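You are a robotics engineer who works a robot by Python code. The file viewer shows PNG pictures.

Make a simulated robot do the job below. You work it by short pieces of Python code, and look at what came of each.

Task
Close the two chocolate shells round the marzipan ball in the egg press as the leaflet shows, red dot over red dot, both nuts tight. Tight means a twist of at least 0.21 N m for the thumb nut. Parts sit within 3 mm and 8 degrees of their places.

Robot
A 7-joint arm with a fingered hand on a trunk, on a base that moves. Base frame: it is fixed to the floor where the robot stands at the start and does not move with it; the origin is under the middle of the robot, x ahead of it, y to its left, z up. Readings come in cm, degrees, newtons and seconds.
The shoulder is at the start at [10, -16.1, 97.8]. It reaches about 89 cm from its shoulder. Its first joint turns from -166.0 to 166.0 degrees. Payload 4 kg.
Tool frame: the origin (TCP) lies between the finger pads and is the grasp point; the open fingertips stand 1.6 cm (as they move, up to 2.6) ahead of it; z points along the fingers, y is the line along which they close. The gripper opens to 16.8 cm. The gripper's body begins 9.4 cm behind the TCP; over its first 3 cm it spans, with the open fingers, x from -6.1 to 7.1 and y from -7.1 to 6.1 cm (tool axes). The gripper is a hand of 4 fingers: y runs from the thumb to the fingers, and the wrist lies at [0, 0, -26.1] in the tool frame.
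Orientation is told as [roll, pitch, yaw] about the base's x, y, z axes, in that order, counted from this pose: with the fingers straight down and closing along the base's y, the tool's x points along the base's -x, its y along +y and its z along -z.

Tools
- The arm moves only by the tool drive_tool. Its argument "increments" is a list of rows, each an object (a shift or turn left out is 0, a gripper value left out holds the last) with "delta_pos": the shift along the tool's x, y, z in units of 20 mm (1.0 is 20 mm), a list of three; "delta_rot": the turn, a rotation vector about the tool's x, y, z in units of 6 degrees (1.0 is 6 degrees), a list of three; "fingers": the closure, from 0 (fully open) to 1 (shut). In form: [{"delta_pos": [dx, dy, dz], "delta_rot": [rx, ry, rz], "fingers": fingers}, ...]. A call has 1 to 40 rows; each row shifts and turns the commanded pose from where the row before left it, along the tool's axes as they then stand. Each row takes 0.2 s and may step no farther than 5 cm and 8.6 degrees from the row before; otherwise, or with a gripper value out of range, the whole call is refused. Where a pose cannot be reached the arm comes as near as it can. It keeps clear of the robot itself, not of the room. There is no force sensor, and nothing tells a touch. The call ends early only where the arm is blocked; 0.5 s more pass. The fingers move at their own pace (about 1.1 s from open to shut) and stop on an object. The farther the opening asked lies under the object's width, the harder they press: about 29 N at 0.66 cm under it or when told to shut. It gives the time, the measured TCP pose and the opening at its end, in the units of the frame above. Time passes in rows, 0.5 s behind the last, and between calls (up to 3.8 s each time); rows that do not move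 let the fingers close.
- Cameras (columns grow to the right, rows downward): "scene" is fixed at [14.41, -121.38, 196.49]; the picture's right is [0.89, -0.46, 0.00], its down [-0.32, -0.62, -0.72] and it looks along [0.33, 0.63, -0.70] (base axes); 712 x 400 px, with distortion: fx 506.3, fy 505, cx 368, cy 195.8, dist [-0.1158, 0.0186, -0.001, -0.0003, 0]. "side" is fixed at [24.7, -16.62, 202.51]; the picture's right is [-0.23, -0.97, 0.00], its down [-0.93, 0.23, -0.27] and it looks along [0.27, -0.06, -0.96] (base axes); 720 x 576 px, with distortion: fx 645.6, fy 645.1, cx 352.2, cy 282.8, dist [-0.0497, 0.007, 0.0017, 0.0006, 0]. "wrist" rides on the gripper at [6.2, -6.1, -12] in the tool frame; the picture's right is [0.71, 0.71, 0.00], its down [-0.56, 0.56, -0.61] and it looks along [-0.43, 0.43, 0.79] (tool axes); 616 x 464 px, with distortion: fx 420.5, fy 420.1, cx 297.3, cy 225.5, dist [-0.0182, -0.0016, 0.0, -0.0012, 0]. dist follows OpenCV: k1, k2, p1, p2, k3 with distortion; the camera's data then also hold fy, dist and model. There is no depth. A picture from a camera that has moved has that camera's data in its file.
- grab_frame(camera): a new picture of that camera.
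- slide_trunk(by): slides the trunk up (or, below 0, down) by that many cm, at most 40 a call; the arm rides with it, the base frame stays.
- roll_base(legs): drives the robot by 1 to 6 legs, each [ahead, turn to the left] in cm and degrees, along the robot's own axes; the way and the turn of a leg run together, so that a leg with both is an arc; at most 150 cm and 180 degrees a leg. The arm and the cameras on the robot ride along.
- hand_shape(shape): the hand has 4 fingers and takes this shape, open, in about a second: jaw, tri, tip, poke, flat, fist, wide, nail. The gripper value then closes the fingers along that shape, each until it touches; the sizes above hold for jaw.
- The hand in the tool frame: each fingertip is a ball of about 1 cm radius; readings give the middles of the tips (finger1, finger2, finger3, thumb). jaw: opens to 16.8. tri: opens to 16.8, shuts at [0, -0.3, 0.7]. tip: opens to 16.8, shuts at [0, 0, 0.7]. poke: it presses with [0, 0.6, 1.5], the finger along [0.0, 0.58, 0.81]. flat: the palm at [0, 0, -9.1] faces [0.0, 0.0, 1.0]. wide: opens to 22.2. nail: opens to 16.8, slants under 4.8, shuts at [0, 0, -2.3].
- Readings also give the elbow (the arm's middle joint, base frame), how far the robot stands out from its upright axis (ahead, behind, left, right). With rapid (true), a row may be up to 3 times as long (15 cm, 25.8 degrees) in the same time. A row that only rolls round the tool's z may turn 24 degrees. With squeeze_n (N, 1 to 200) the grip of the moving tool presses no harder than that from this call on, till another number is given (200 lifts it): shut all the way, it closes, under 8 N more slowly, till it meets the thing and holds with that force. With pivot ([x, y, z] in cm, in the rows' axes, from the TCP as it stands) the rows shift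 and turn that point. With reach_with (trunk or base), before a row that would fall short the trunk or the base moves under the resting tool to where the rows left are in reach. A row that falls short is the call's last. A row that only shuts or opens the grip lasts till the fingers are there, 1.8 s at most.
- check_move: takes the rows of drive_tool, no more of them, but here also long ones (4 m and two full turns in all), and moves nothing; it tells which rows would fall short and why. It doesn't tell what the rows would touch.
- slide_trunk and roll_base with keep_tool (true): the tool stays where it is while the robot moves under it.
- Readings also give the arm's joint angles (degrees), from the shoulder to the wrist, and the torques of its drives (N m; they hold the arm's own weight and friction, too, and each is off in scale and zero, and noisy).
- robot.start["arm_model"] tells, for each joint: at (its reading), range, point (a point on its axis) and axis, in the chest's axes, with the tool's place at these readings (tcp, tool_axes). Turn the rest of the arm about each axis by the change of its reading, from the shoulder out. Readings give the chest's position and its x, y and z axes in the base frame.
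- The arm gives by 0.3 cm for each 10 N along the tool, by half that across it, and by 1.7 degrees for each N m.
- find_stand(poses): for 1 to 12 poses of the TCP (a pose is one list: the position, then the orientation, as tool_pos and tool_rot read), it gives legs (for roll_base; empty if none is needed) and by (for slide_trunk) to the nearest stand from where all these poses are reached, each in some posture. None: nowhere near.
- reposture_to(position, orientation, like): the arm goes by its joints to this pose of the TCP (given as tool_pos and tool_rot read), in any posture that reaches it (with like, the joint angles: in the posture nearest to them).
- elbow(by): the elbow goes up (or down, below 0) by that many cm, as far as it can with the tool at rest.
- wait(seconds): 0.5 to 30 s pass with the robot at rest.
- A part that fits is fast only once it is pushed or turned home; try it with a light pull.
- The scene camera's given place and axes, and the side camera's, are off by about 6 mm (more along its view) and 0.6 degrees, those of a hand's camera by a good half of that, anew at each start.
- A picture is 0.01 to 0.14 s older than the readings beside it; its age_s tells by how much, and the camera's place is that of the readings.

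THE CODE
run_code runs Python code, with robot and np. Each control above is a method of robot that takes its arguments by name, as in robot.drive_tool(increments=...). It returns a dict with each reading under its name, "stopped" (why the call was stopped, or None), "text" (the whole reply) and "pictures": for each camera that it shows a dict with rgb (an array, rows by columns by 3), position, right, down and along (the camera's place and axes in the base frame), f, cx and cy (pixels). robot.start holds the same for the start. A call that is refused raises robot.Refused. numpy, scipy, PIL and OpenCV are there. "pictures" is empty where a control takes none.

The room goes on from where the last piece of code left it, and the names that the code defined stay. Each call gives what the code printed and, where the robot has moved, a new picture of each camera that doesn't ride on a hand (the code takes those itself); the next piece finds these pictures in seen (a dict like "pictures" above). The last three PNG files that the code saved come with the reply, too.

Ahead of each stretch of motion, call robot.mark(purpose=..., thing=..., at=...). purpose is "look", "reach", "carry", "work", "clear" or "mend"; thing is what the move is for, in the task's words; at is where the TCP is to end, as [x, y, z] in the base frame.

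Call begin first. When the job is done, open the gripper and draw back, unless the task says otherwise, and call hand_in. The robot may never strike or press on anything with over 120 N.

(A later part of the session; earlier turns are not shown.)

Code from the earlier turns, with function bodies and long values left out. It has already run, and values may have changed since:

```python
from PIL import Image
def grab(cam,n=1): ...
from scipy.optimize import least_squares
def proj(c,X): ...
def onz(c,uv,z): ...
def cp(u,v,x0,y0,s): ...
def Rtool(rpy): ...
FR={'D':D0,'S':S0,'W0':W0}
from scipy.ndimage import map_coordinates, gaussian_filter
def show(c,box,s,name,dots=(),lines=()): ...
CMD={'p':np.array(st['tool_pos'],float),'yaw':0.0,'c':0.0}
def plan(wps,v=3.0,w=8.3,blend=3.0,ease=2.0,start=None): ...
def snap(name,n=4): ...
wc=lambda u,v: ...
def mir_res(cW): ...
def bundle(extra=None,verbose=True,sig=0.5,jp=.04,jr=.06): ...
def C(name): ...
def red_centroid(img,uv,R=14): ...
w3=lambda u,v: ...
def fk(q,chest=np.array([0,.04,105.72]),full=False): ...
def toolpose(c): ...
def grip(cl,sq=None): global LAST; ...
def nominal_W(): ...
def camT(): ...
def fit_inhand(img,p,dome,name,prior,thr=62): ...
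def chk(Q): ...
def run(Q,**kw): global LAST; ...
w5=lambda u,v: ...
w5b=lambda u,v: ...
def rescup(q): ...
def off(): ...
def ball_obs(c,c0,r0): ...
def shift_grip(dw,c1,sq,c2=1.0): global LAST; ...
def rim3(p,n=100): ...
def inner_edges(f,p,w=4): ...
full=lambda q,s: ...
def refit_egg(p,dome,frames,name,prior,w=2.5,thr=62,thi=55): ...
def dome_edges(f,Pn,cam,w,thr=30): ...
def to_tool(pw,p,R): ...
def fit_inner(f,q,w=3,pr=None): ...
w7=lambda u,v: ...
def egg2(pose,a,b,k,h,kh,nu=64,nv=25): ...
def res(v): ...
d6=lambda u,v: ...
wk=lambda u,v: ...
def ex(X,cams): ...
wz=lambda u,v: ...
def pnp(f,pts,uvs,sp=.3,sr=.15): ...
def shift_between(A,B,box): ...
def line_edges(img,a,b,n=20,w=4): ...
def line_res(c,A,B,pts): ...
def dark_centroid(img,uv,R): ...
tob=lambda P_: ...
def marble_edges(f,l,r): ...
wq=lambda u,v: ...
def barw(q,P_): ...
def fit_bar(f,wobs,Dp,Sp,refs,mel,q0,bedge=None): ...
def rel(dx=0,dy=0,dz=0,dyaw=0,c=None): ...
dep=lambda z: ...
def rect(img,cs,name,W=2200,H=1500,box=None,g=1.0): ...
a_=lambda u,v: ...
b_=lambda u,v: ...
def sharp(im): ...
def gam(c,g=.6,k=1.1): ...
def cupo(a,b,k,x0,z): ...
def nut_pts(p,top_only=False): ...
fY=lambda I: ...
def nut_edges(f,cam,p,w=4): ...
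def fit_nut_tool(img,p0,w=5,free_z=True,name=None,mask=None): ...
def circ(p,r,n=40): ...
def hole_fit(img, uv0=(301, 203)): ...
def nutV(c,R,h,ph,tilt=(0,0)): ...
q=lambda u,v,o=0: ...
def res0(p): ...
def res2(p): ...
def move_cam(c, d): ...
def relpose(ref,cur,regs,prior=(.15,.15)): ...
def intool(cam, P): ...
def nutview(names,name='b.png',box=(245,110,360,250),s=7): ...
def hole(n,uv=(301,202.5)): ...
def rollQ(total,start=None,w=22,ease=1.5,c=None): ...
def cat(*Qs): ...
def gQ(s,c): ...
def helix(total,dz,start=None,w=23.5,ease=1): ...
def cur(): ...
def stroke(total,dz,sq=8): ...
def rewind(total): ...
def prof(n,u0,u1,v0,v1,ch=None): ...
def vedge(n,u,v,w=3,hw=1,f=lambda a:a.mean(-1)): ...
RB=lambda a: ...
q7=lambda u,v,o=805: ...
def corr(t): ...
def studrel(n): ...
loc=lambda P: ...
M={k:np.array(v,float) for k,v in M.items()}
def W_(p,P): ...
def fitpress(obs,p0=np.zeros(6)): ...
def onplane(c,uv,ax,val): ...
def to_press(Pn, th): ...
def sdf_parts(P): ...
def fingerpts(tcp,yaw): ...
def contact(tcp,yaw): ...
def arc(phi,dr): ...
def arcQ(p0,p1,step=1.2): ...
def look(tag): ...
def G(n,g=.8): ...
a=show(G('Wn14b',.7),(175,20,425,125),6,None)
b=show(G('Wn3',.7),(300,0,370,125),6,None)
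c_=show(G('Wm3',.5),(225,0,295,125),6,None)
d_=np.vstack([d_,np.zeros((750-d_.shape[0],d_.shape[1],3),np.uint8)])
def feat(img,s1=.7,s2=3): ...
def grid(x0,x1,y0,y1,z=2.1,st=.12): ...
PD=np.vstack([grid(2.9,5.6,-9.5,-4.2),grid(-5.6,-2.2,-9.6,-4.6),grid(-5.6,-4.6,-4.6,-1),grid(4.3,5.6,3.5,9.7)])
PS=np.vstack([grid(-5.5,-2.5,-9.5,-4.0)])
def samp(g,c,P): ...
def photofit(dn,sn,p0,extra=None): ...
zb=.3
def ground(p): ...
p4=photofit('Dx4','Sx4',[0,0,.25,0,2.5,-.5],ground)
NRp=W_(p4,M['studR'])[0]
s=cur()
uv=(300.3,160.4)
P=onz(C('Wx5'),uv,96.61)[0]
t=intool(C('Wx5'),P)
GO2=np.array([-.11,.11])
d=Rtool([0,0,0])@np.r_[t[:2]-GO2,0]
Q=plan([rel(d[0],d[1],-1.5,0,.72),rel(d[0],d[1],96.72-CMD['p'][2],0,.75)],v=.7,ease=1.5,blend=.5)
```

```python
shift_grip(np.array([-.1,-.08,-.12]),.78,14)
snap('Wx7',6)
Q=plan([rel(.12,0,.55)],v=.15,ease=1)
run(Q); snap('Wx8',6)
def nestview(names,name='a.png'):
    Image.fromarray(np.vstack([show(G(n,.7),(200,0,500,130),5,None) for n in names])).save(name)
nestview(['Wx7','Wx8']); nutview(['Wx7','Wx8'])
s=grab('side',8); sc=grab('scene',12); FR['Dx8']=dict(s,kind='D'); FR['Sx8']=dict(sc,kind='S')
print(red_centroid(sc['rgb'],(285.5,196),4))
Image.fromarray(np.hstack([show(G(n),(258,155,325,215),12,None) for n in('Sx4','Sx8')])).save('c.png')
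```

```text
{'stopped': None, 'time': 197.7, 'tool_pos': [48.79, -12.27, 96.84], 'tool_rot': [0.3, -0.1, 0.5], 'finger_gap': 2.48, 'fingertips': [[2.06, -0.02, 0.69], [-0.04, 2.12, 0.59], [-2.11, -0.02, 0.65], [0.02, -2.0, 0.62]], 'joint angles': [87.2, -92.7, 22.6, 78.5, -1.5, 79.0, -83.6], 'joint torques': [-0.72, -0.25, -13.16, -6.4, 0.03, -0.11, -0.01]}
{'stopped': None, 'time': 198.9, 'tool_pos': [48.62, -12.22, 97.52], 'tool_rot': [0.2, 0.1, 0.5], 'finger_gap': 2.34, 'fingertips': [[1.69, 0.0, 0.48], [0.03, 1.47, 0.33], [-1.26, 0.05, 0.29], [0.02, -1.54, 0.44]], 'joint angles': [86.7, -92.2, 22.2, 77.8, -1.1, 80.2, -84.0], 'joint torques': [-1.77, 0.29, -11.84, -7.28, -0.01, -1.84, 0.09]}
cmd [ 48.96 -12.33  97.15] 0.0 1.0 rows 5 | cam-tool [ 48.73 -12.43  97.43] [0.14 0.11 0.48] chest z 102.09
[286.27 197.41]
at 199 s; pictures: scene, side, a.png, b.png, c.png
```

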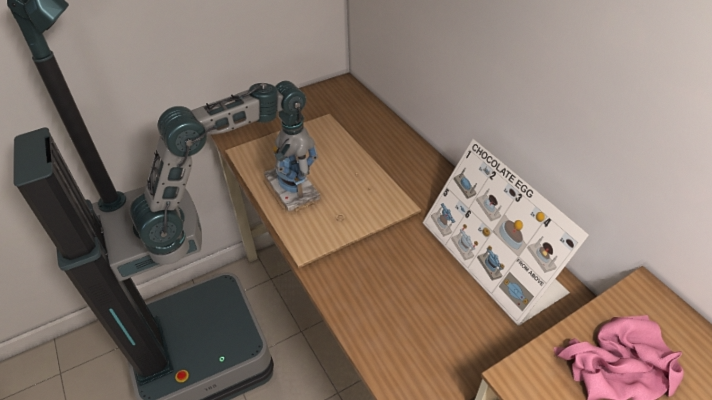

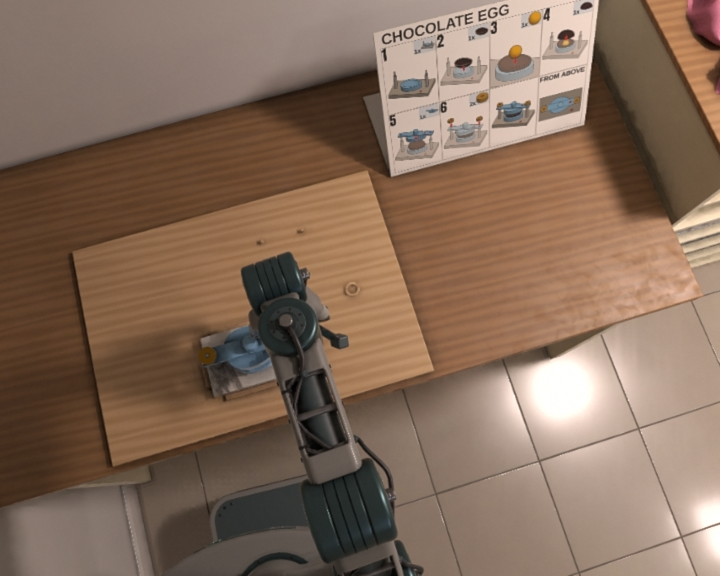

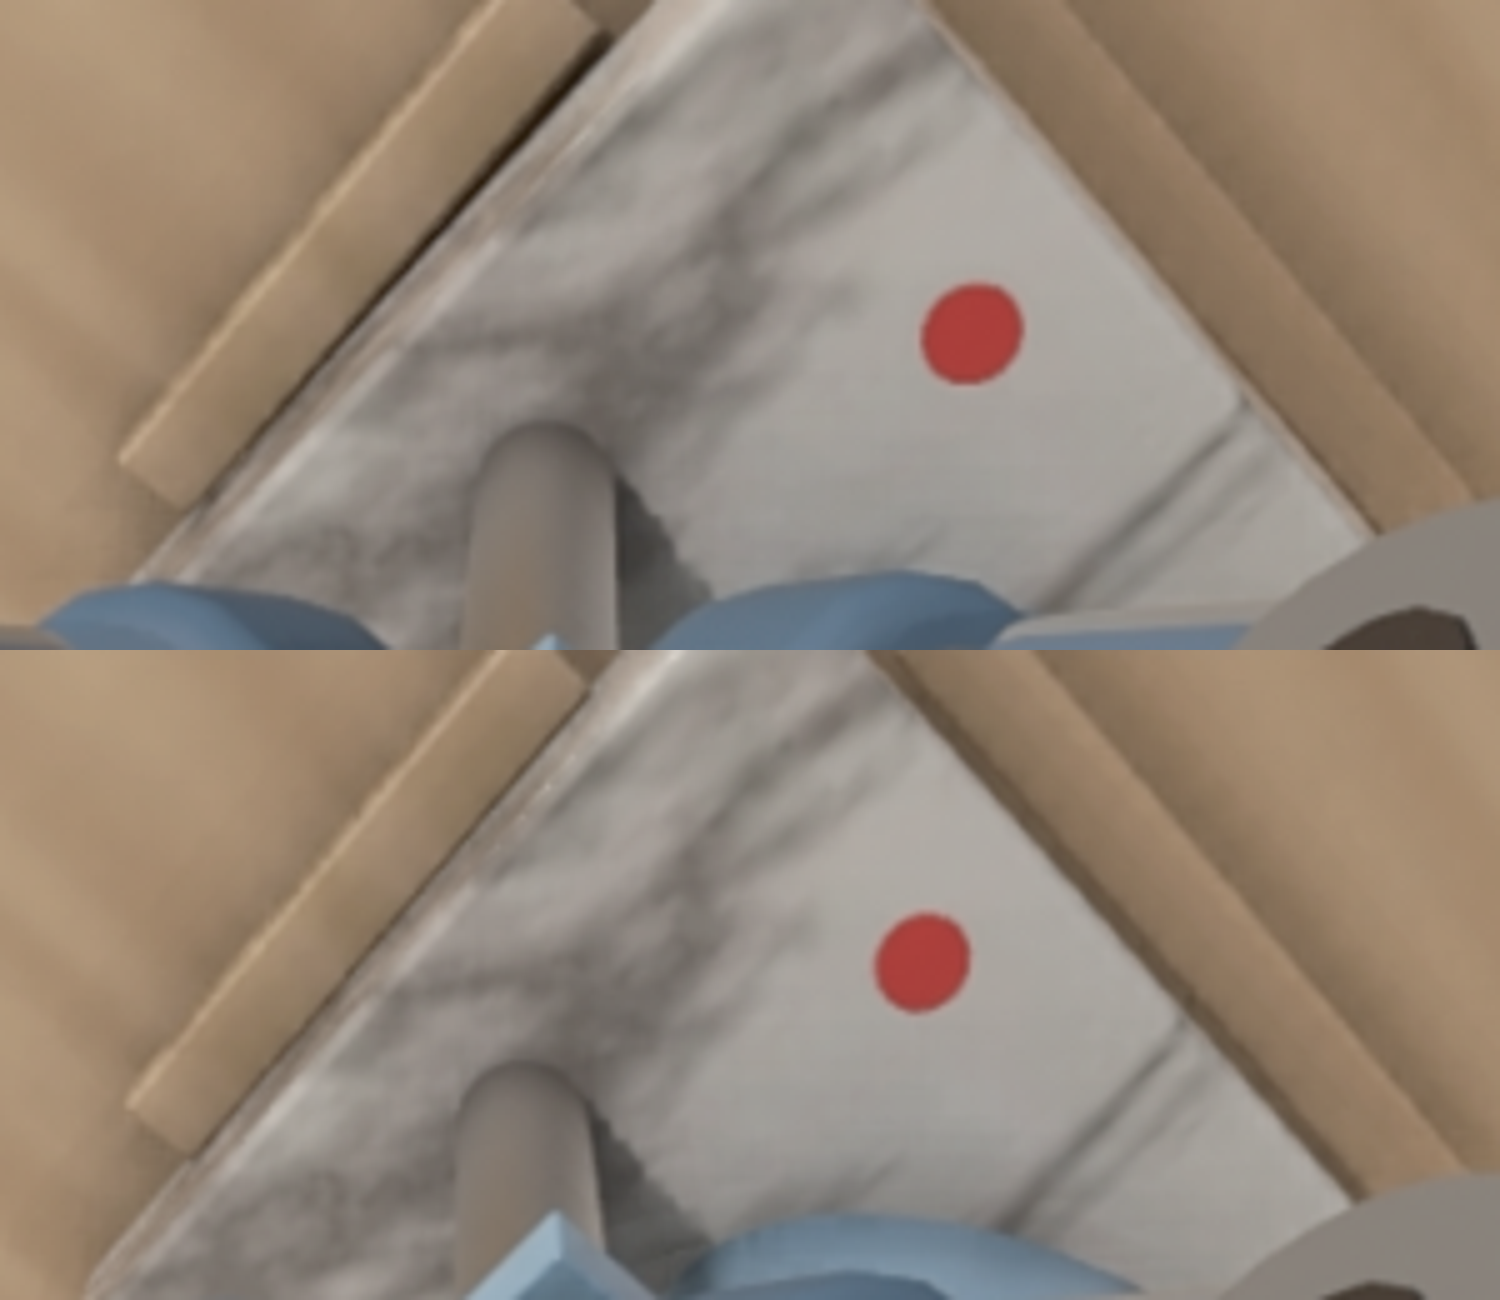

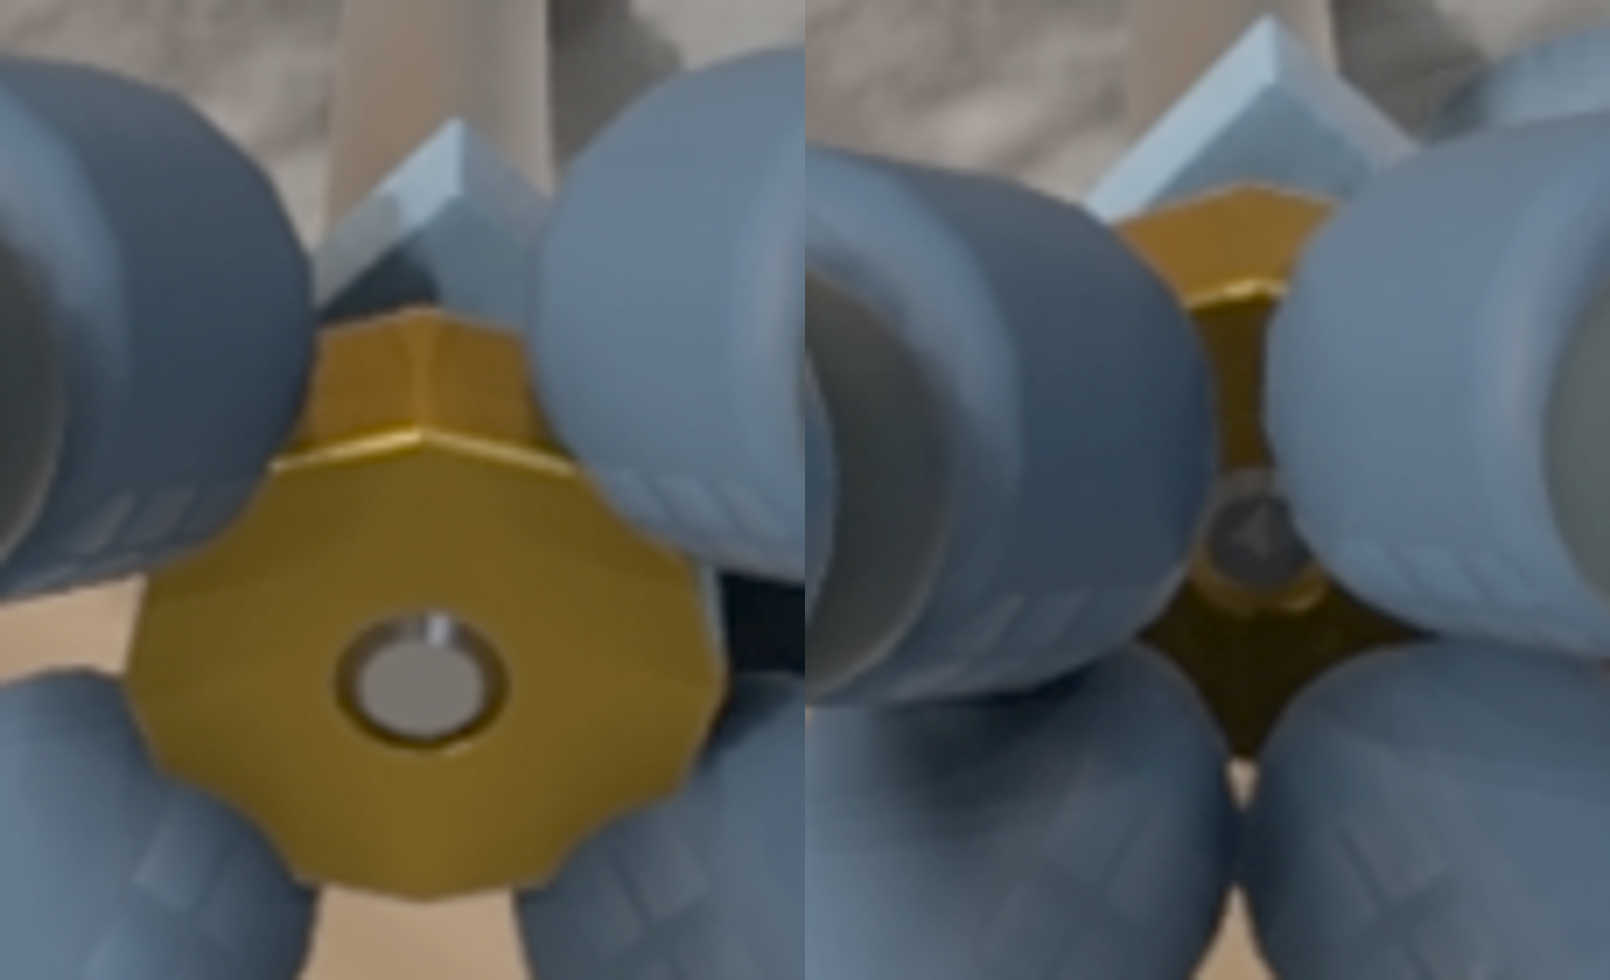

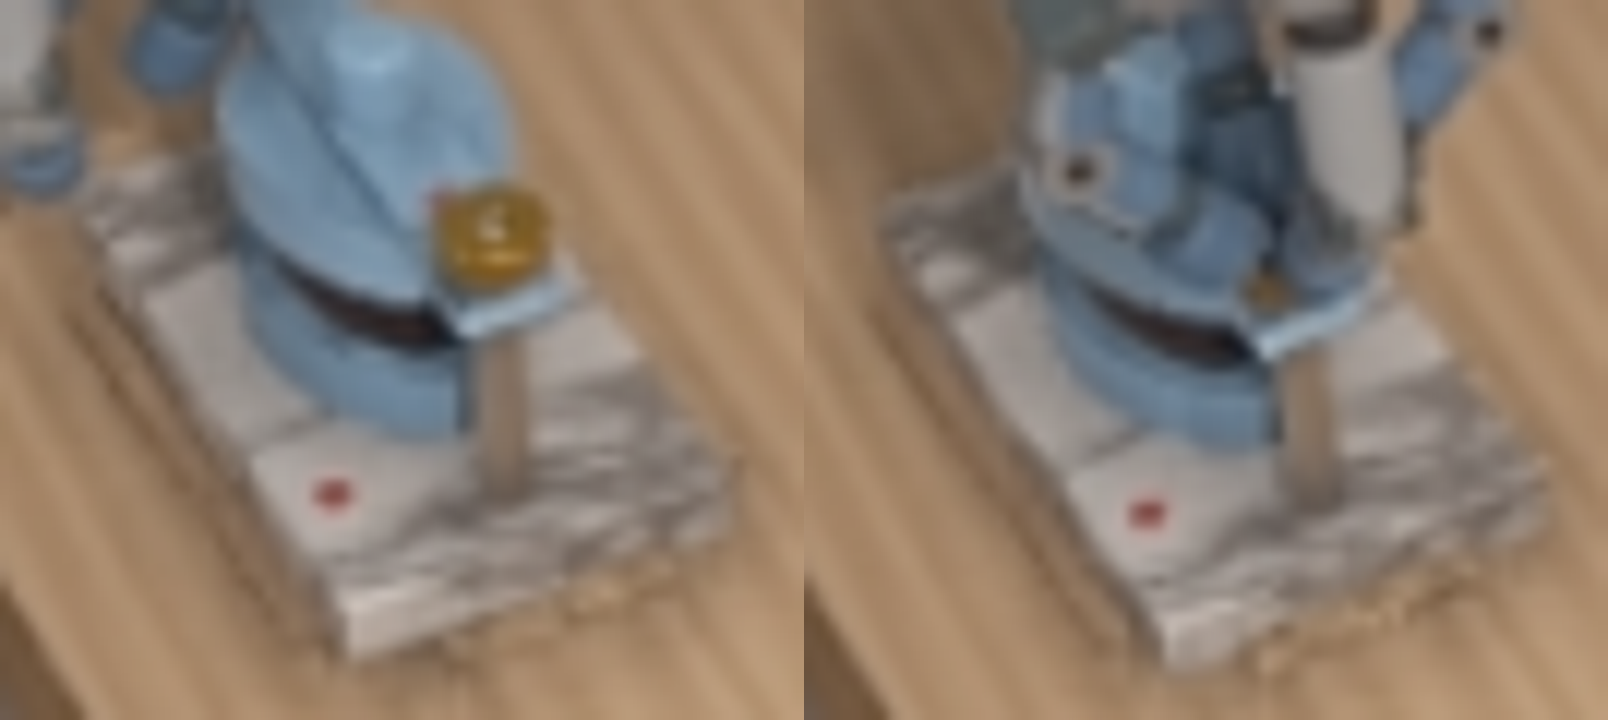

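```python
robot.mark(purpose='clear',thing='egg press',at=[48.7,-12.3,100.3])
s=cur(); Qb=np.array([s,s+[-.15,0,.15,0,-.2],s+[-.2,0,.6,0,-.28]])
run(Qb); s=cur()
Q=plan([[48.6,-12.2,100.4,4,.72],[47.65,2.3,100.2,60,.72]],v=2.2,w=8.3,blend=1.8,start=s)
if chk(Q):
    robot.mark(purpose='reach',thing='thumb nut',at=[47.5,2.3,100.4])
    run(Q); look('9')
    p9=photofit('Dx9','Sx9',[0,0,0.01,0,0.1,0.1]); print(p9, red_centroid(FR['Dx9']['rgb'],(292,365),6),red_centroid(FR['Sx9']['rgb'],(286,197),4),red_centroid(FR['Dx9']['rgb'],(276,338),5))
```

```text
{'stopped': None, 'time': 199.9, 'tool_pos': [48.63, -12.24, 98.05], 'tool_rot': [0.2, -0.1, 0.4], 'finger_gap': 4.73, 'fingertips': [[3.28, 0.0, 0.62], [-0.04, 3.27, 0.72], [-3.36, 0.07, 0.71], [0.03, -3.32, 0.73]], 'joint angles': [86.5, -92.1, 21.5, 77.7, -1.3, 80.7, -83.6], 'joint torques': [-0.61, -0.44, -13.12, -5.97, -0.19, -0.11, 0.05]}
cmd [ 48.76 -12.33  97.75] 0.0 0.72 rows 2 | cam-tool [ 48.63 -12.07  97.93] [ 0.12 -0.11  0.5 ] chest z 102.07
10 every row is in reach
{'stopped': None, 'time': 202.4, 'tool_pos': [47.35, 2.31, 100.42], 'tool_rot': [-0.2, 0.1, 60.6], 'finger_gap': 4.73, 'fingertips': [[3.28, 0.0, 0.62], [-0.05, 3.32, 0.57], [-3.36, 0.07, 0.71], [0.03, -3.32, 0.73]], 'joint angles': [71.5, -98.5, 18.0, 77.2, 2.5, 84.8, -126.0], 'joint torques': [-0.34, -0.12, -12.2, -6.26, -0.17, -0.01, 0.06]}
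cmd [ 47.65   2.3  100.2 ] 60.0 0.72 rows 10 | cam-tool [ 47.52   2.2  100.25] [-0.32  0.04 60.57] chest z 101.68
tilt (np.float64(26.812994015007305), np.float64(0.0), array([276.71, 336.92]))
[ 0.29 -0.24 -0.26 -4.26 -2.93 -0.33] [292.36 364.32] [286.24 197.38] [276.12 337.08]
at 202 s; pictures: scene, side, a.png, b.png, c.png
```

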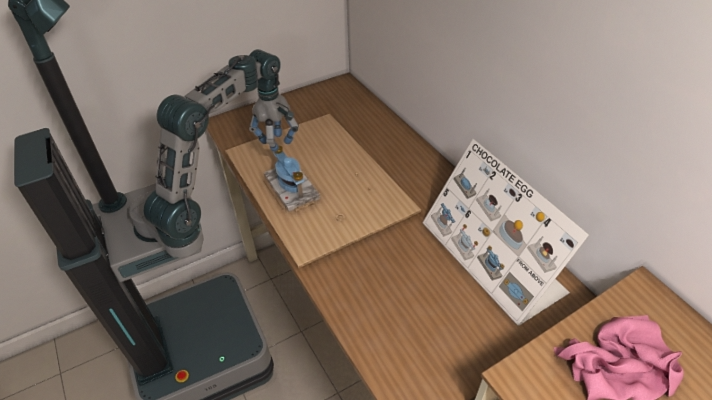

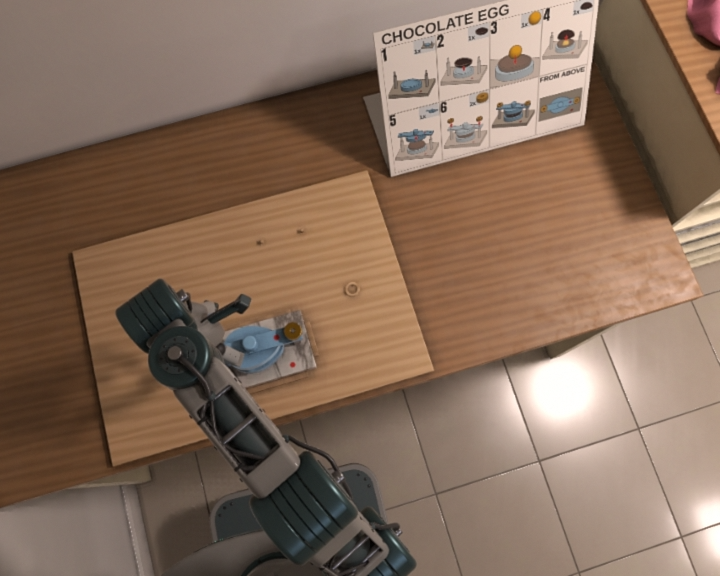

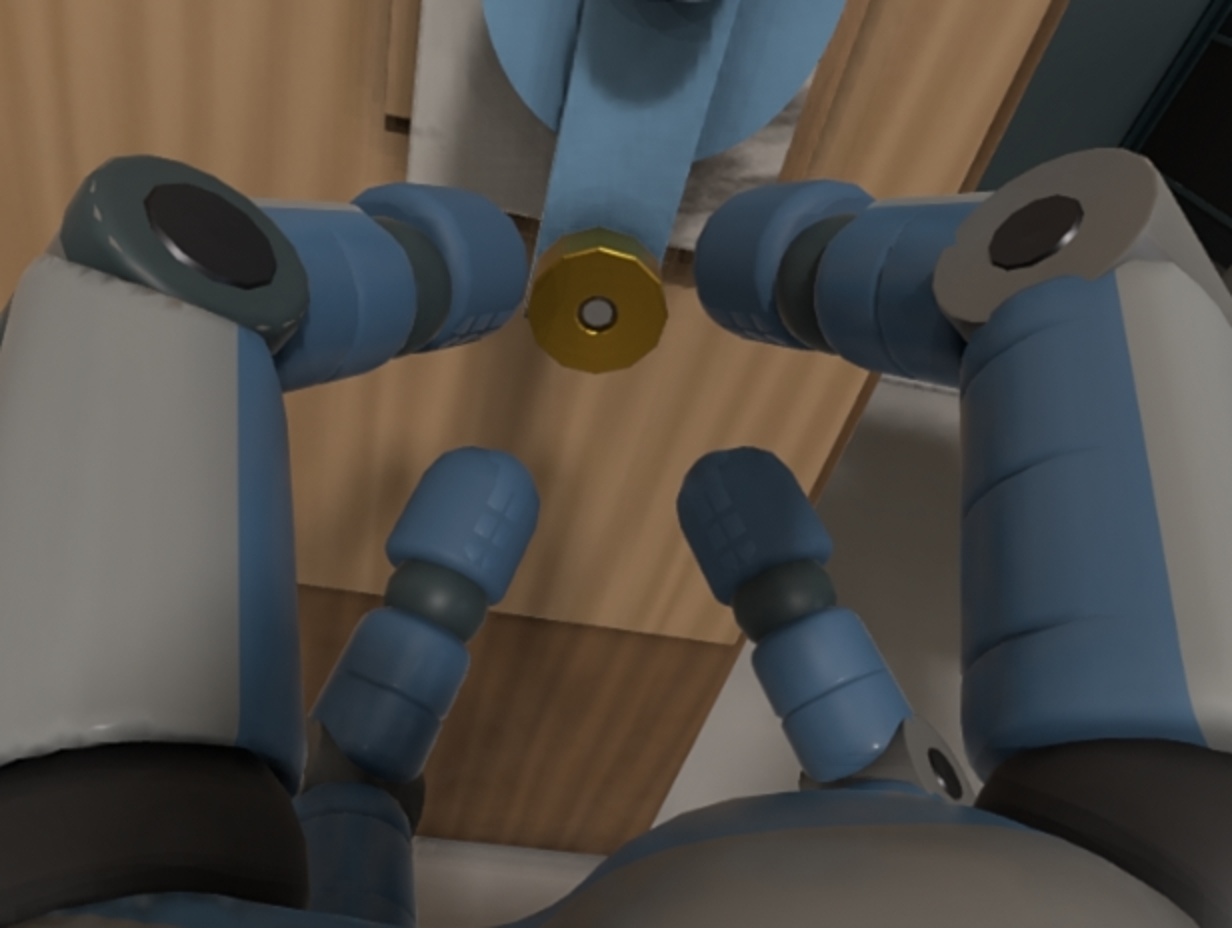

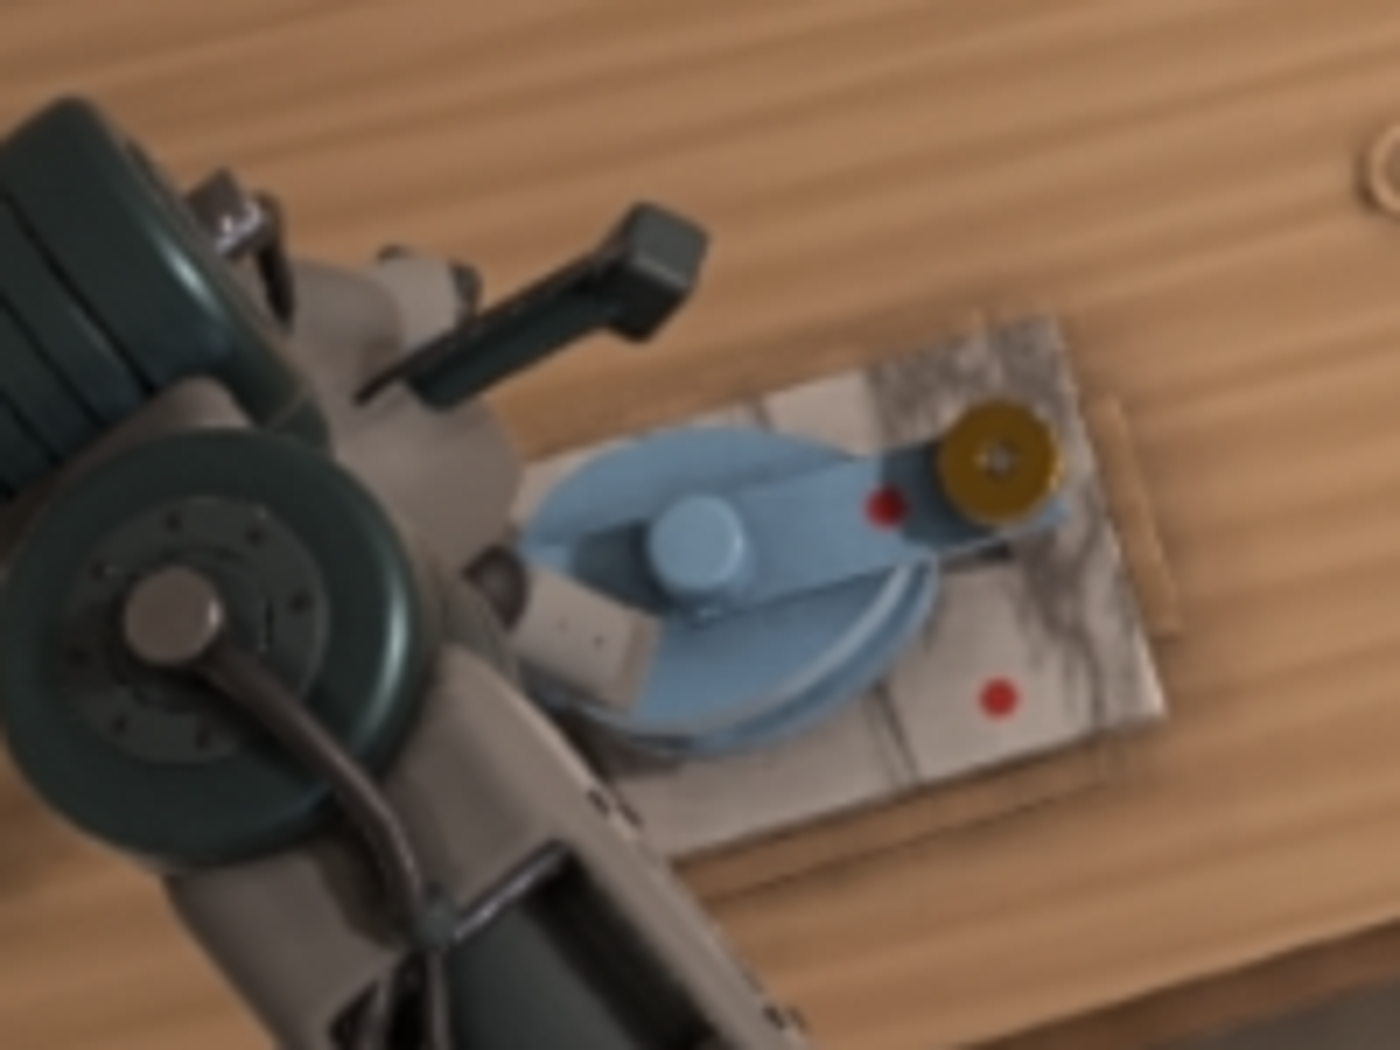

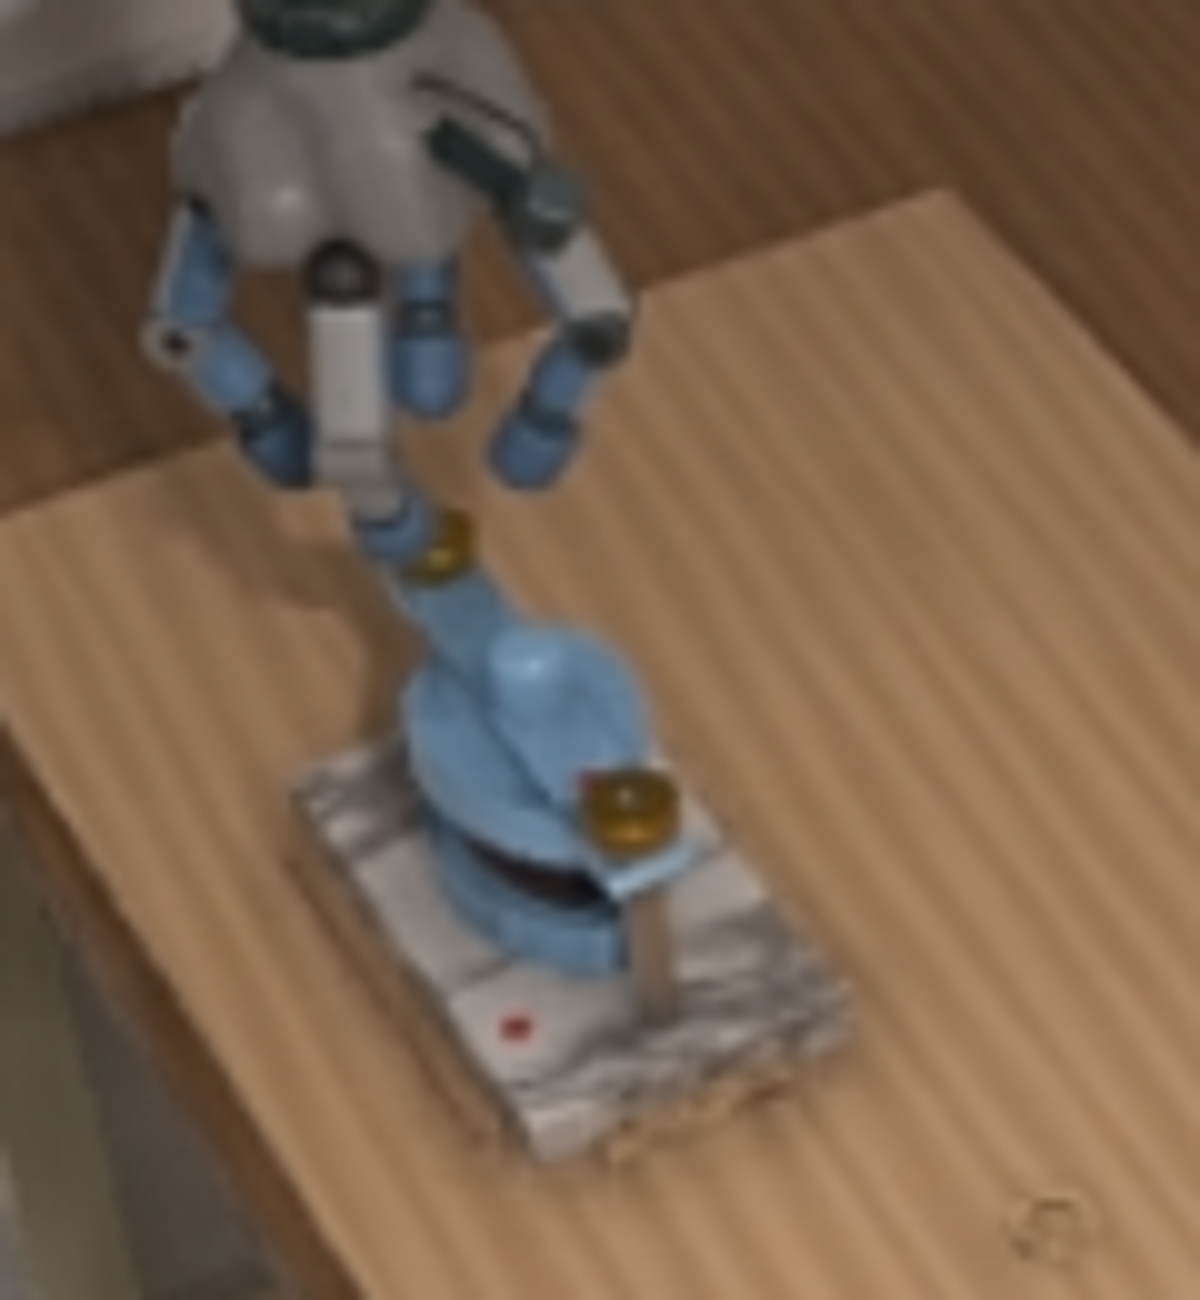

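```python
uv=(298.3,156.4); P=onz(C('Wx9'),uv,96.3)[0]; t=intool(C('Wx9'),P); print(P,t)
GO2=np.array([-.08,.08])
d=Rtool([0,0,60])@np.r_[t[:2]-GO2,0]; print(d)
Q=plan([rel(d[0],d[1],-1.5,0,.73),rel(d[0],d[1],96.5-CMD['p'][2],0,.76)],v=.7,ease=1.5,blend=.5)
if chk(Q):
    robot.mark(purpose='reach',thing='thumb nut',at=[47.5,2.3,96.7])
    run(Q); snap('Wy0',8); nutview(['Wn16','Wy0'])
```

```text
[47.64  2.44 96.3 ] [-0.27  0.04  3.95]
[0.13 0.14 0.  ]
7 every row is in reach
{'stopped': None, 'time': 204.0, 'tool_pos': [47.69, 2.49, 96.61], 'tool_rot': [-0.3, 0.1, 60.5], 'finger_gap': 3.95, 'fingertips': [[2.9, 0.07, 0.56], [-0.01, 2.91, 0.67], [-3.0, -0.01, 0.76], [0.05, -2.96, 0.69]], 'joint angles': [78.2, -104.6, 23.5, 77.5, 1.1, 79.0, -125.2], 'joint torques': [-0.97, -0.13, -13.36, -6.08, -0.17, -0.14, 0.04]}
cmd [47.78  2.44 96.5 ] 60.0 0.76 rows 7 | cam-tool [47.64  2.53 96.53] [-0.2  -0.01 60.45] chest z 101.97
at 204 s; pictures: scene, side, b.png
```

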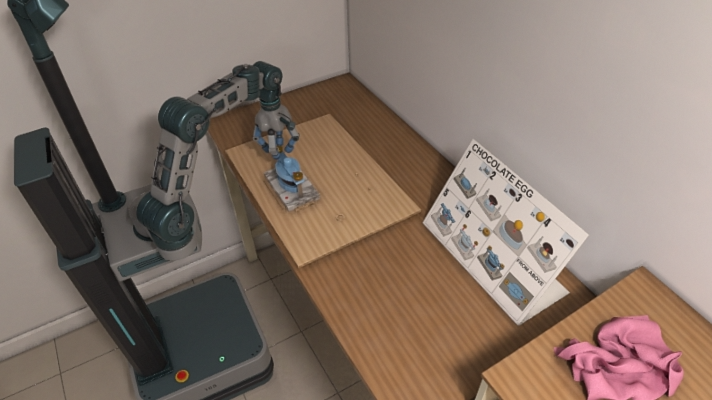

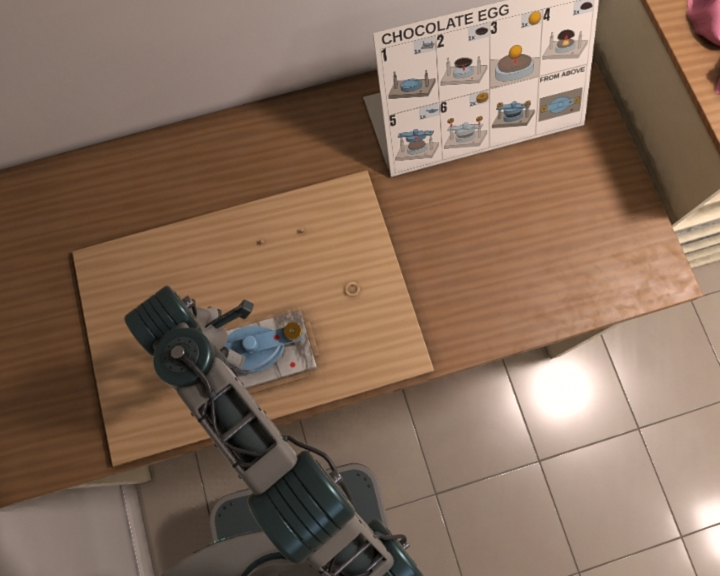

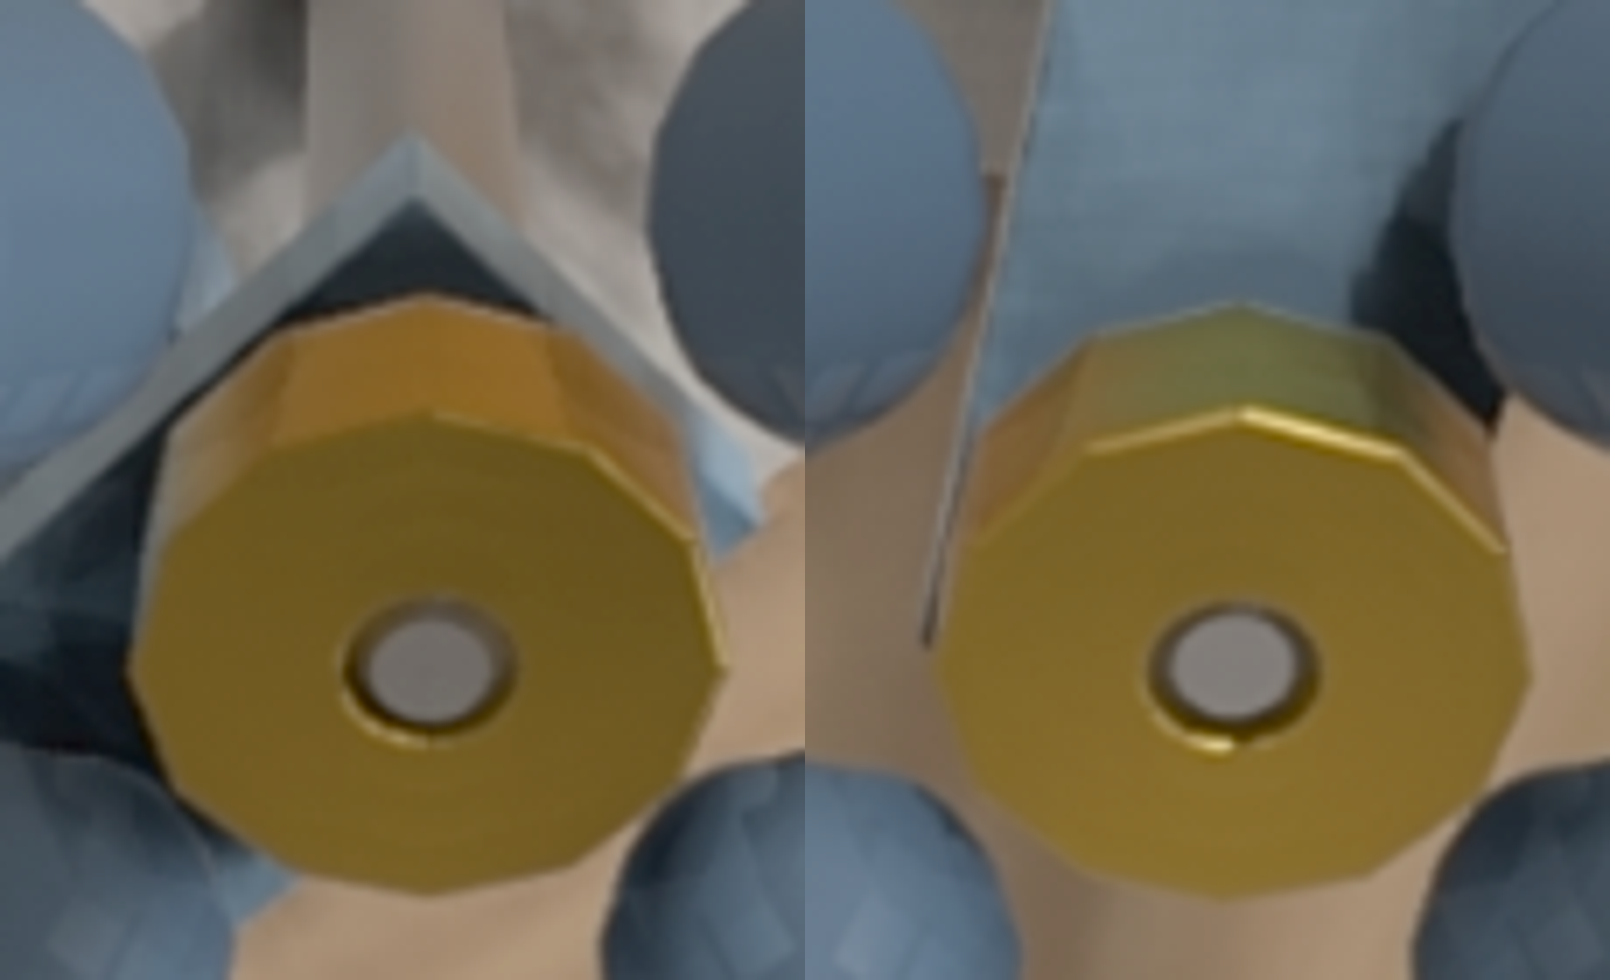

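```python
robot.mark(purpose='work',thing='thumb nut',at=[47.65,2.45,96.6])
Qg=gQ(cur(),1.0); Q=cat(Qg,rollQ(-120,Qg[-1],w=12,ease=1.5))
if chk(Q):
    run(Q,squeeze_n=12); snap('Wy1',8); nutview(['Wy0','Wy1'])
    for n in('Wy0','Wy1'): print(n,np.round(FR[n]['rgb'].astype(float)[195:222,304:308].mean((1,2))).astype(int))
```

```text
13 every row is in reach
{'stopped': None, 'time': 207.9, 'tool_pos': [47.58, 2.43, 96.63], 'tool_rot': [-0.1, -0.2, -59.5], 'finger_gap': 2.4, 'fingertips': [[2.21, 0.04, 0.59], [0.07, 2.2, 0.54], [-2.05, -0.03, 0.55], [-0.08, -2.16, 0.78]], 'joint angles': [81.3, -107.3, 25.5, 74.3, 1.0, 80.3, -5.5], 'joint torques': [-1.21, 0.29, -16.14, -8.11, -0.12, -0.04, 0.03]}
cmd [47.78  2.44 96.5 ] -60.0 1.0 rows 13 | cam-tool [47.61  2.34 96.45] [ -0.14  -0.26 -59.52] chest z 101.9
Wy0 [ 55  45  47  74  86  86  86  86  86  85  85  86  85  86  86  88  87  46  20  20  50 102  72  59  61  62  63]
Wy1 [50 44 29 27 45 77 79 78 78 78 78 78 77 78 78 78 79 78 58 27 19 27 53 55 53 53 54]
at 208 s; pictures: scene, side, b.png
```

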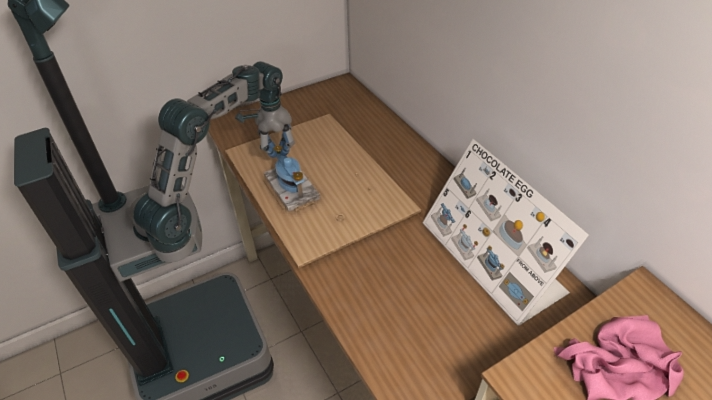

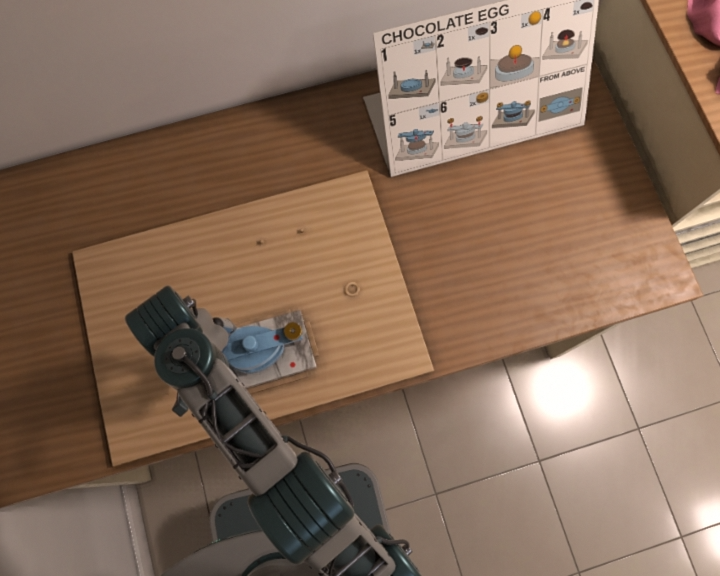

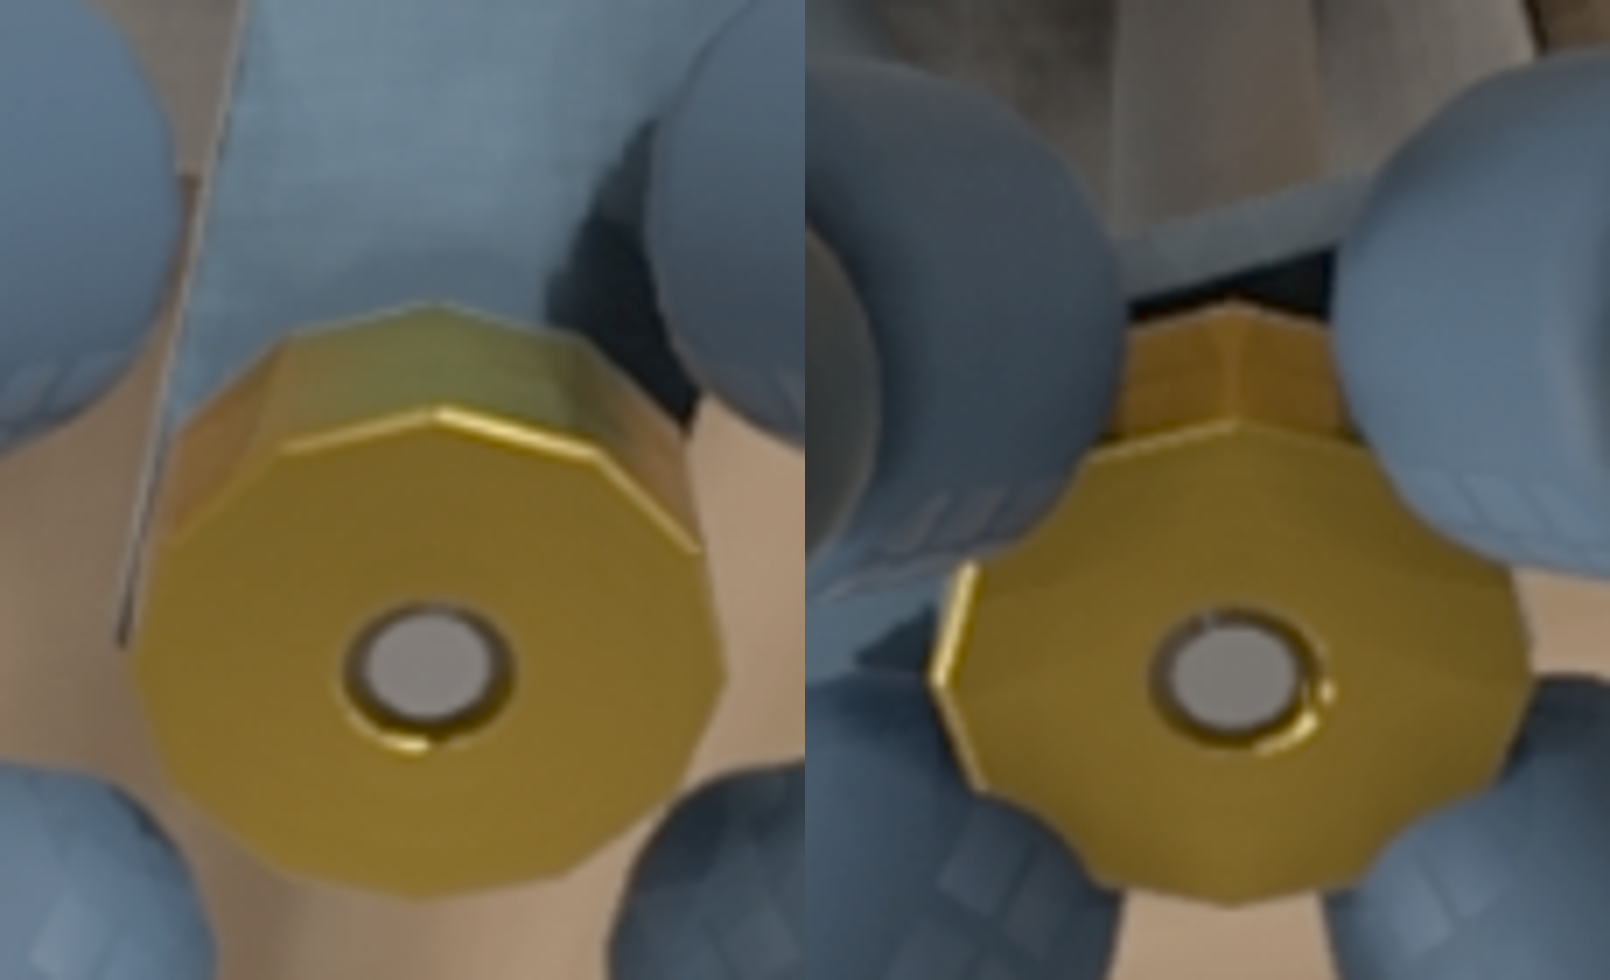

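```python
Q=helix(-90,-.13,w=10,ease=1.5)
if chk(Q):
    run(Q); snap('Wy2',8); nutview(['Wy1','Wy2'])
```

```text
11 every row is in reach
{'stopped': None, 'time': 210.6, 'tool_pos': [47.61, 2.49, 96.57], 'tool_rot': [0.0, -0.2, -149.6], 'finger_gap': 2.4, 'fingertips': [[2.03, 0.01, 0.62], [0.07, 2.2, 0.54], [-2.05, -0.03, 0.55], [-0.08, -2.16, 0.78]], 'joint angles': [86.1, -111.2, 29.0, 69.5, -0.3, 81.6, 85.0], 'joint torques': [0.59, 0.93, -17.32, -8.43, 0.17, -0.48, 0.05]}
cmd [47.78  2.44 96.37] -150.0 1.0 rows 11 | cam-tool [47.65  2.4  96.47] [  -0.05   -0.11 -149.64] chest z 102.1
at 211 s; pictures: scene, side, b.png
```

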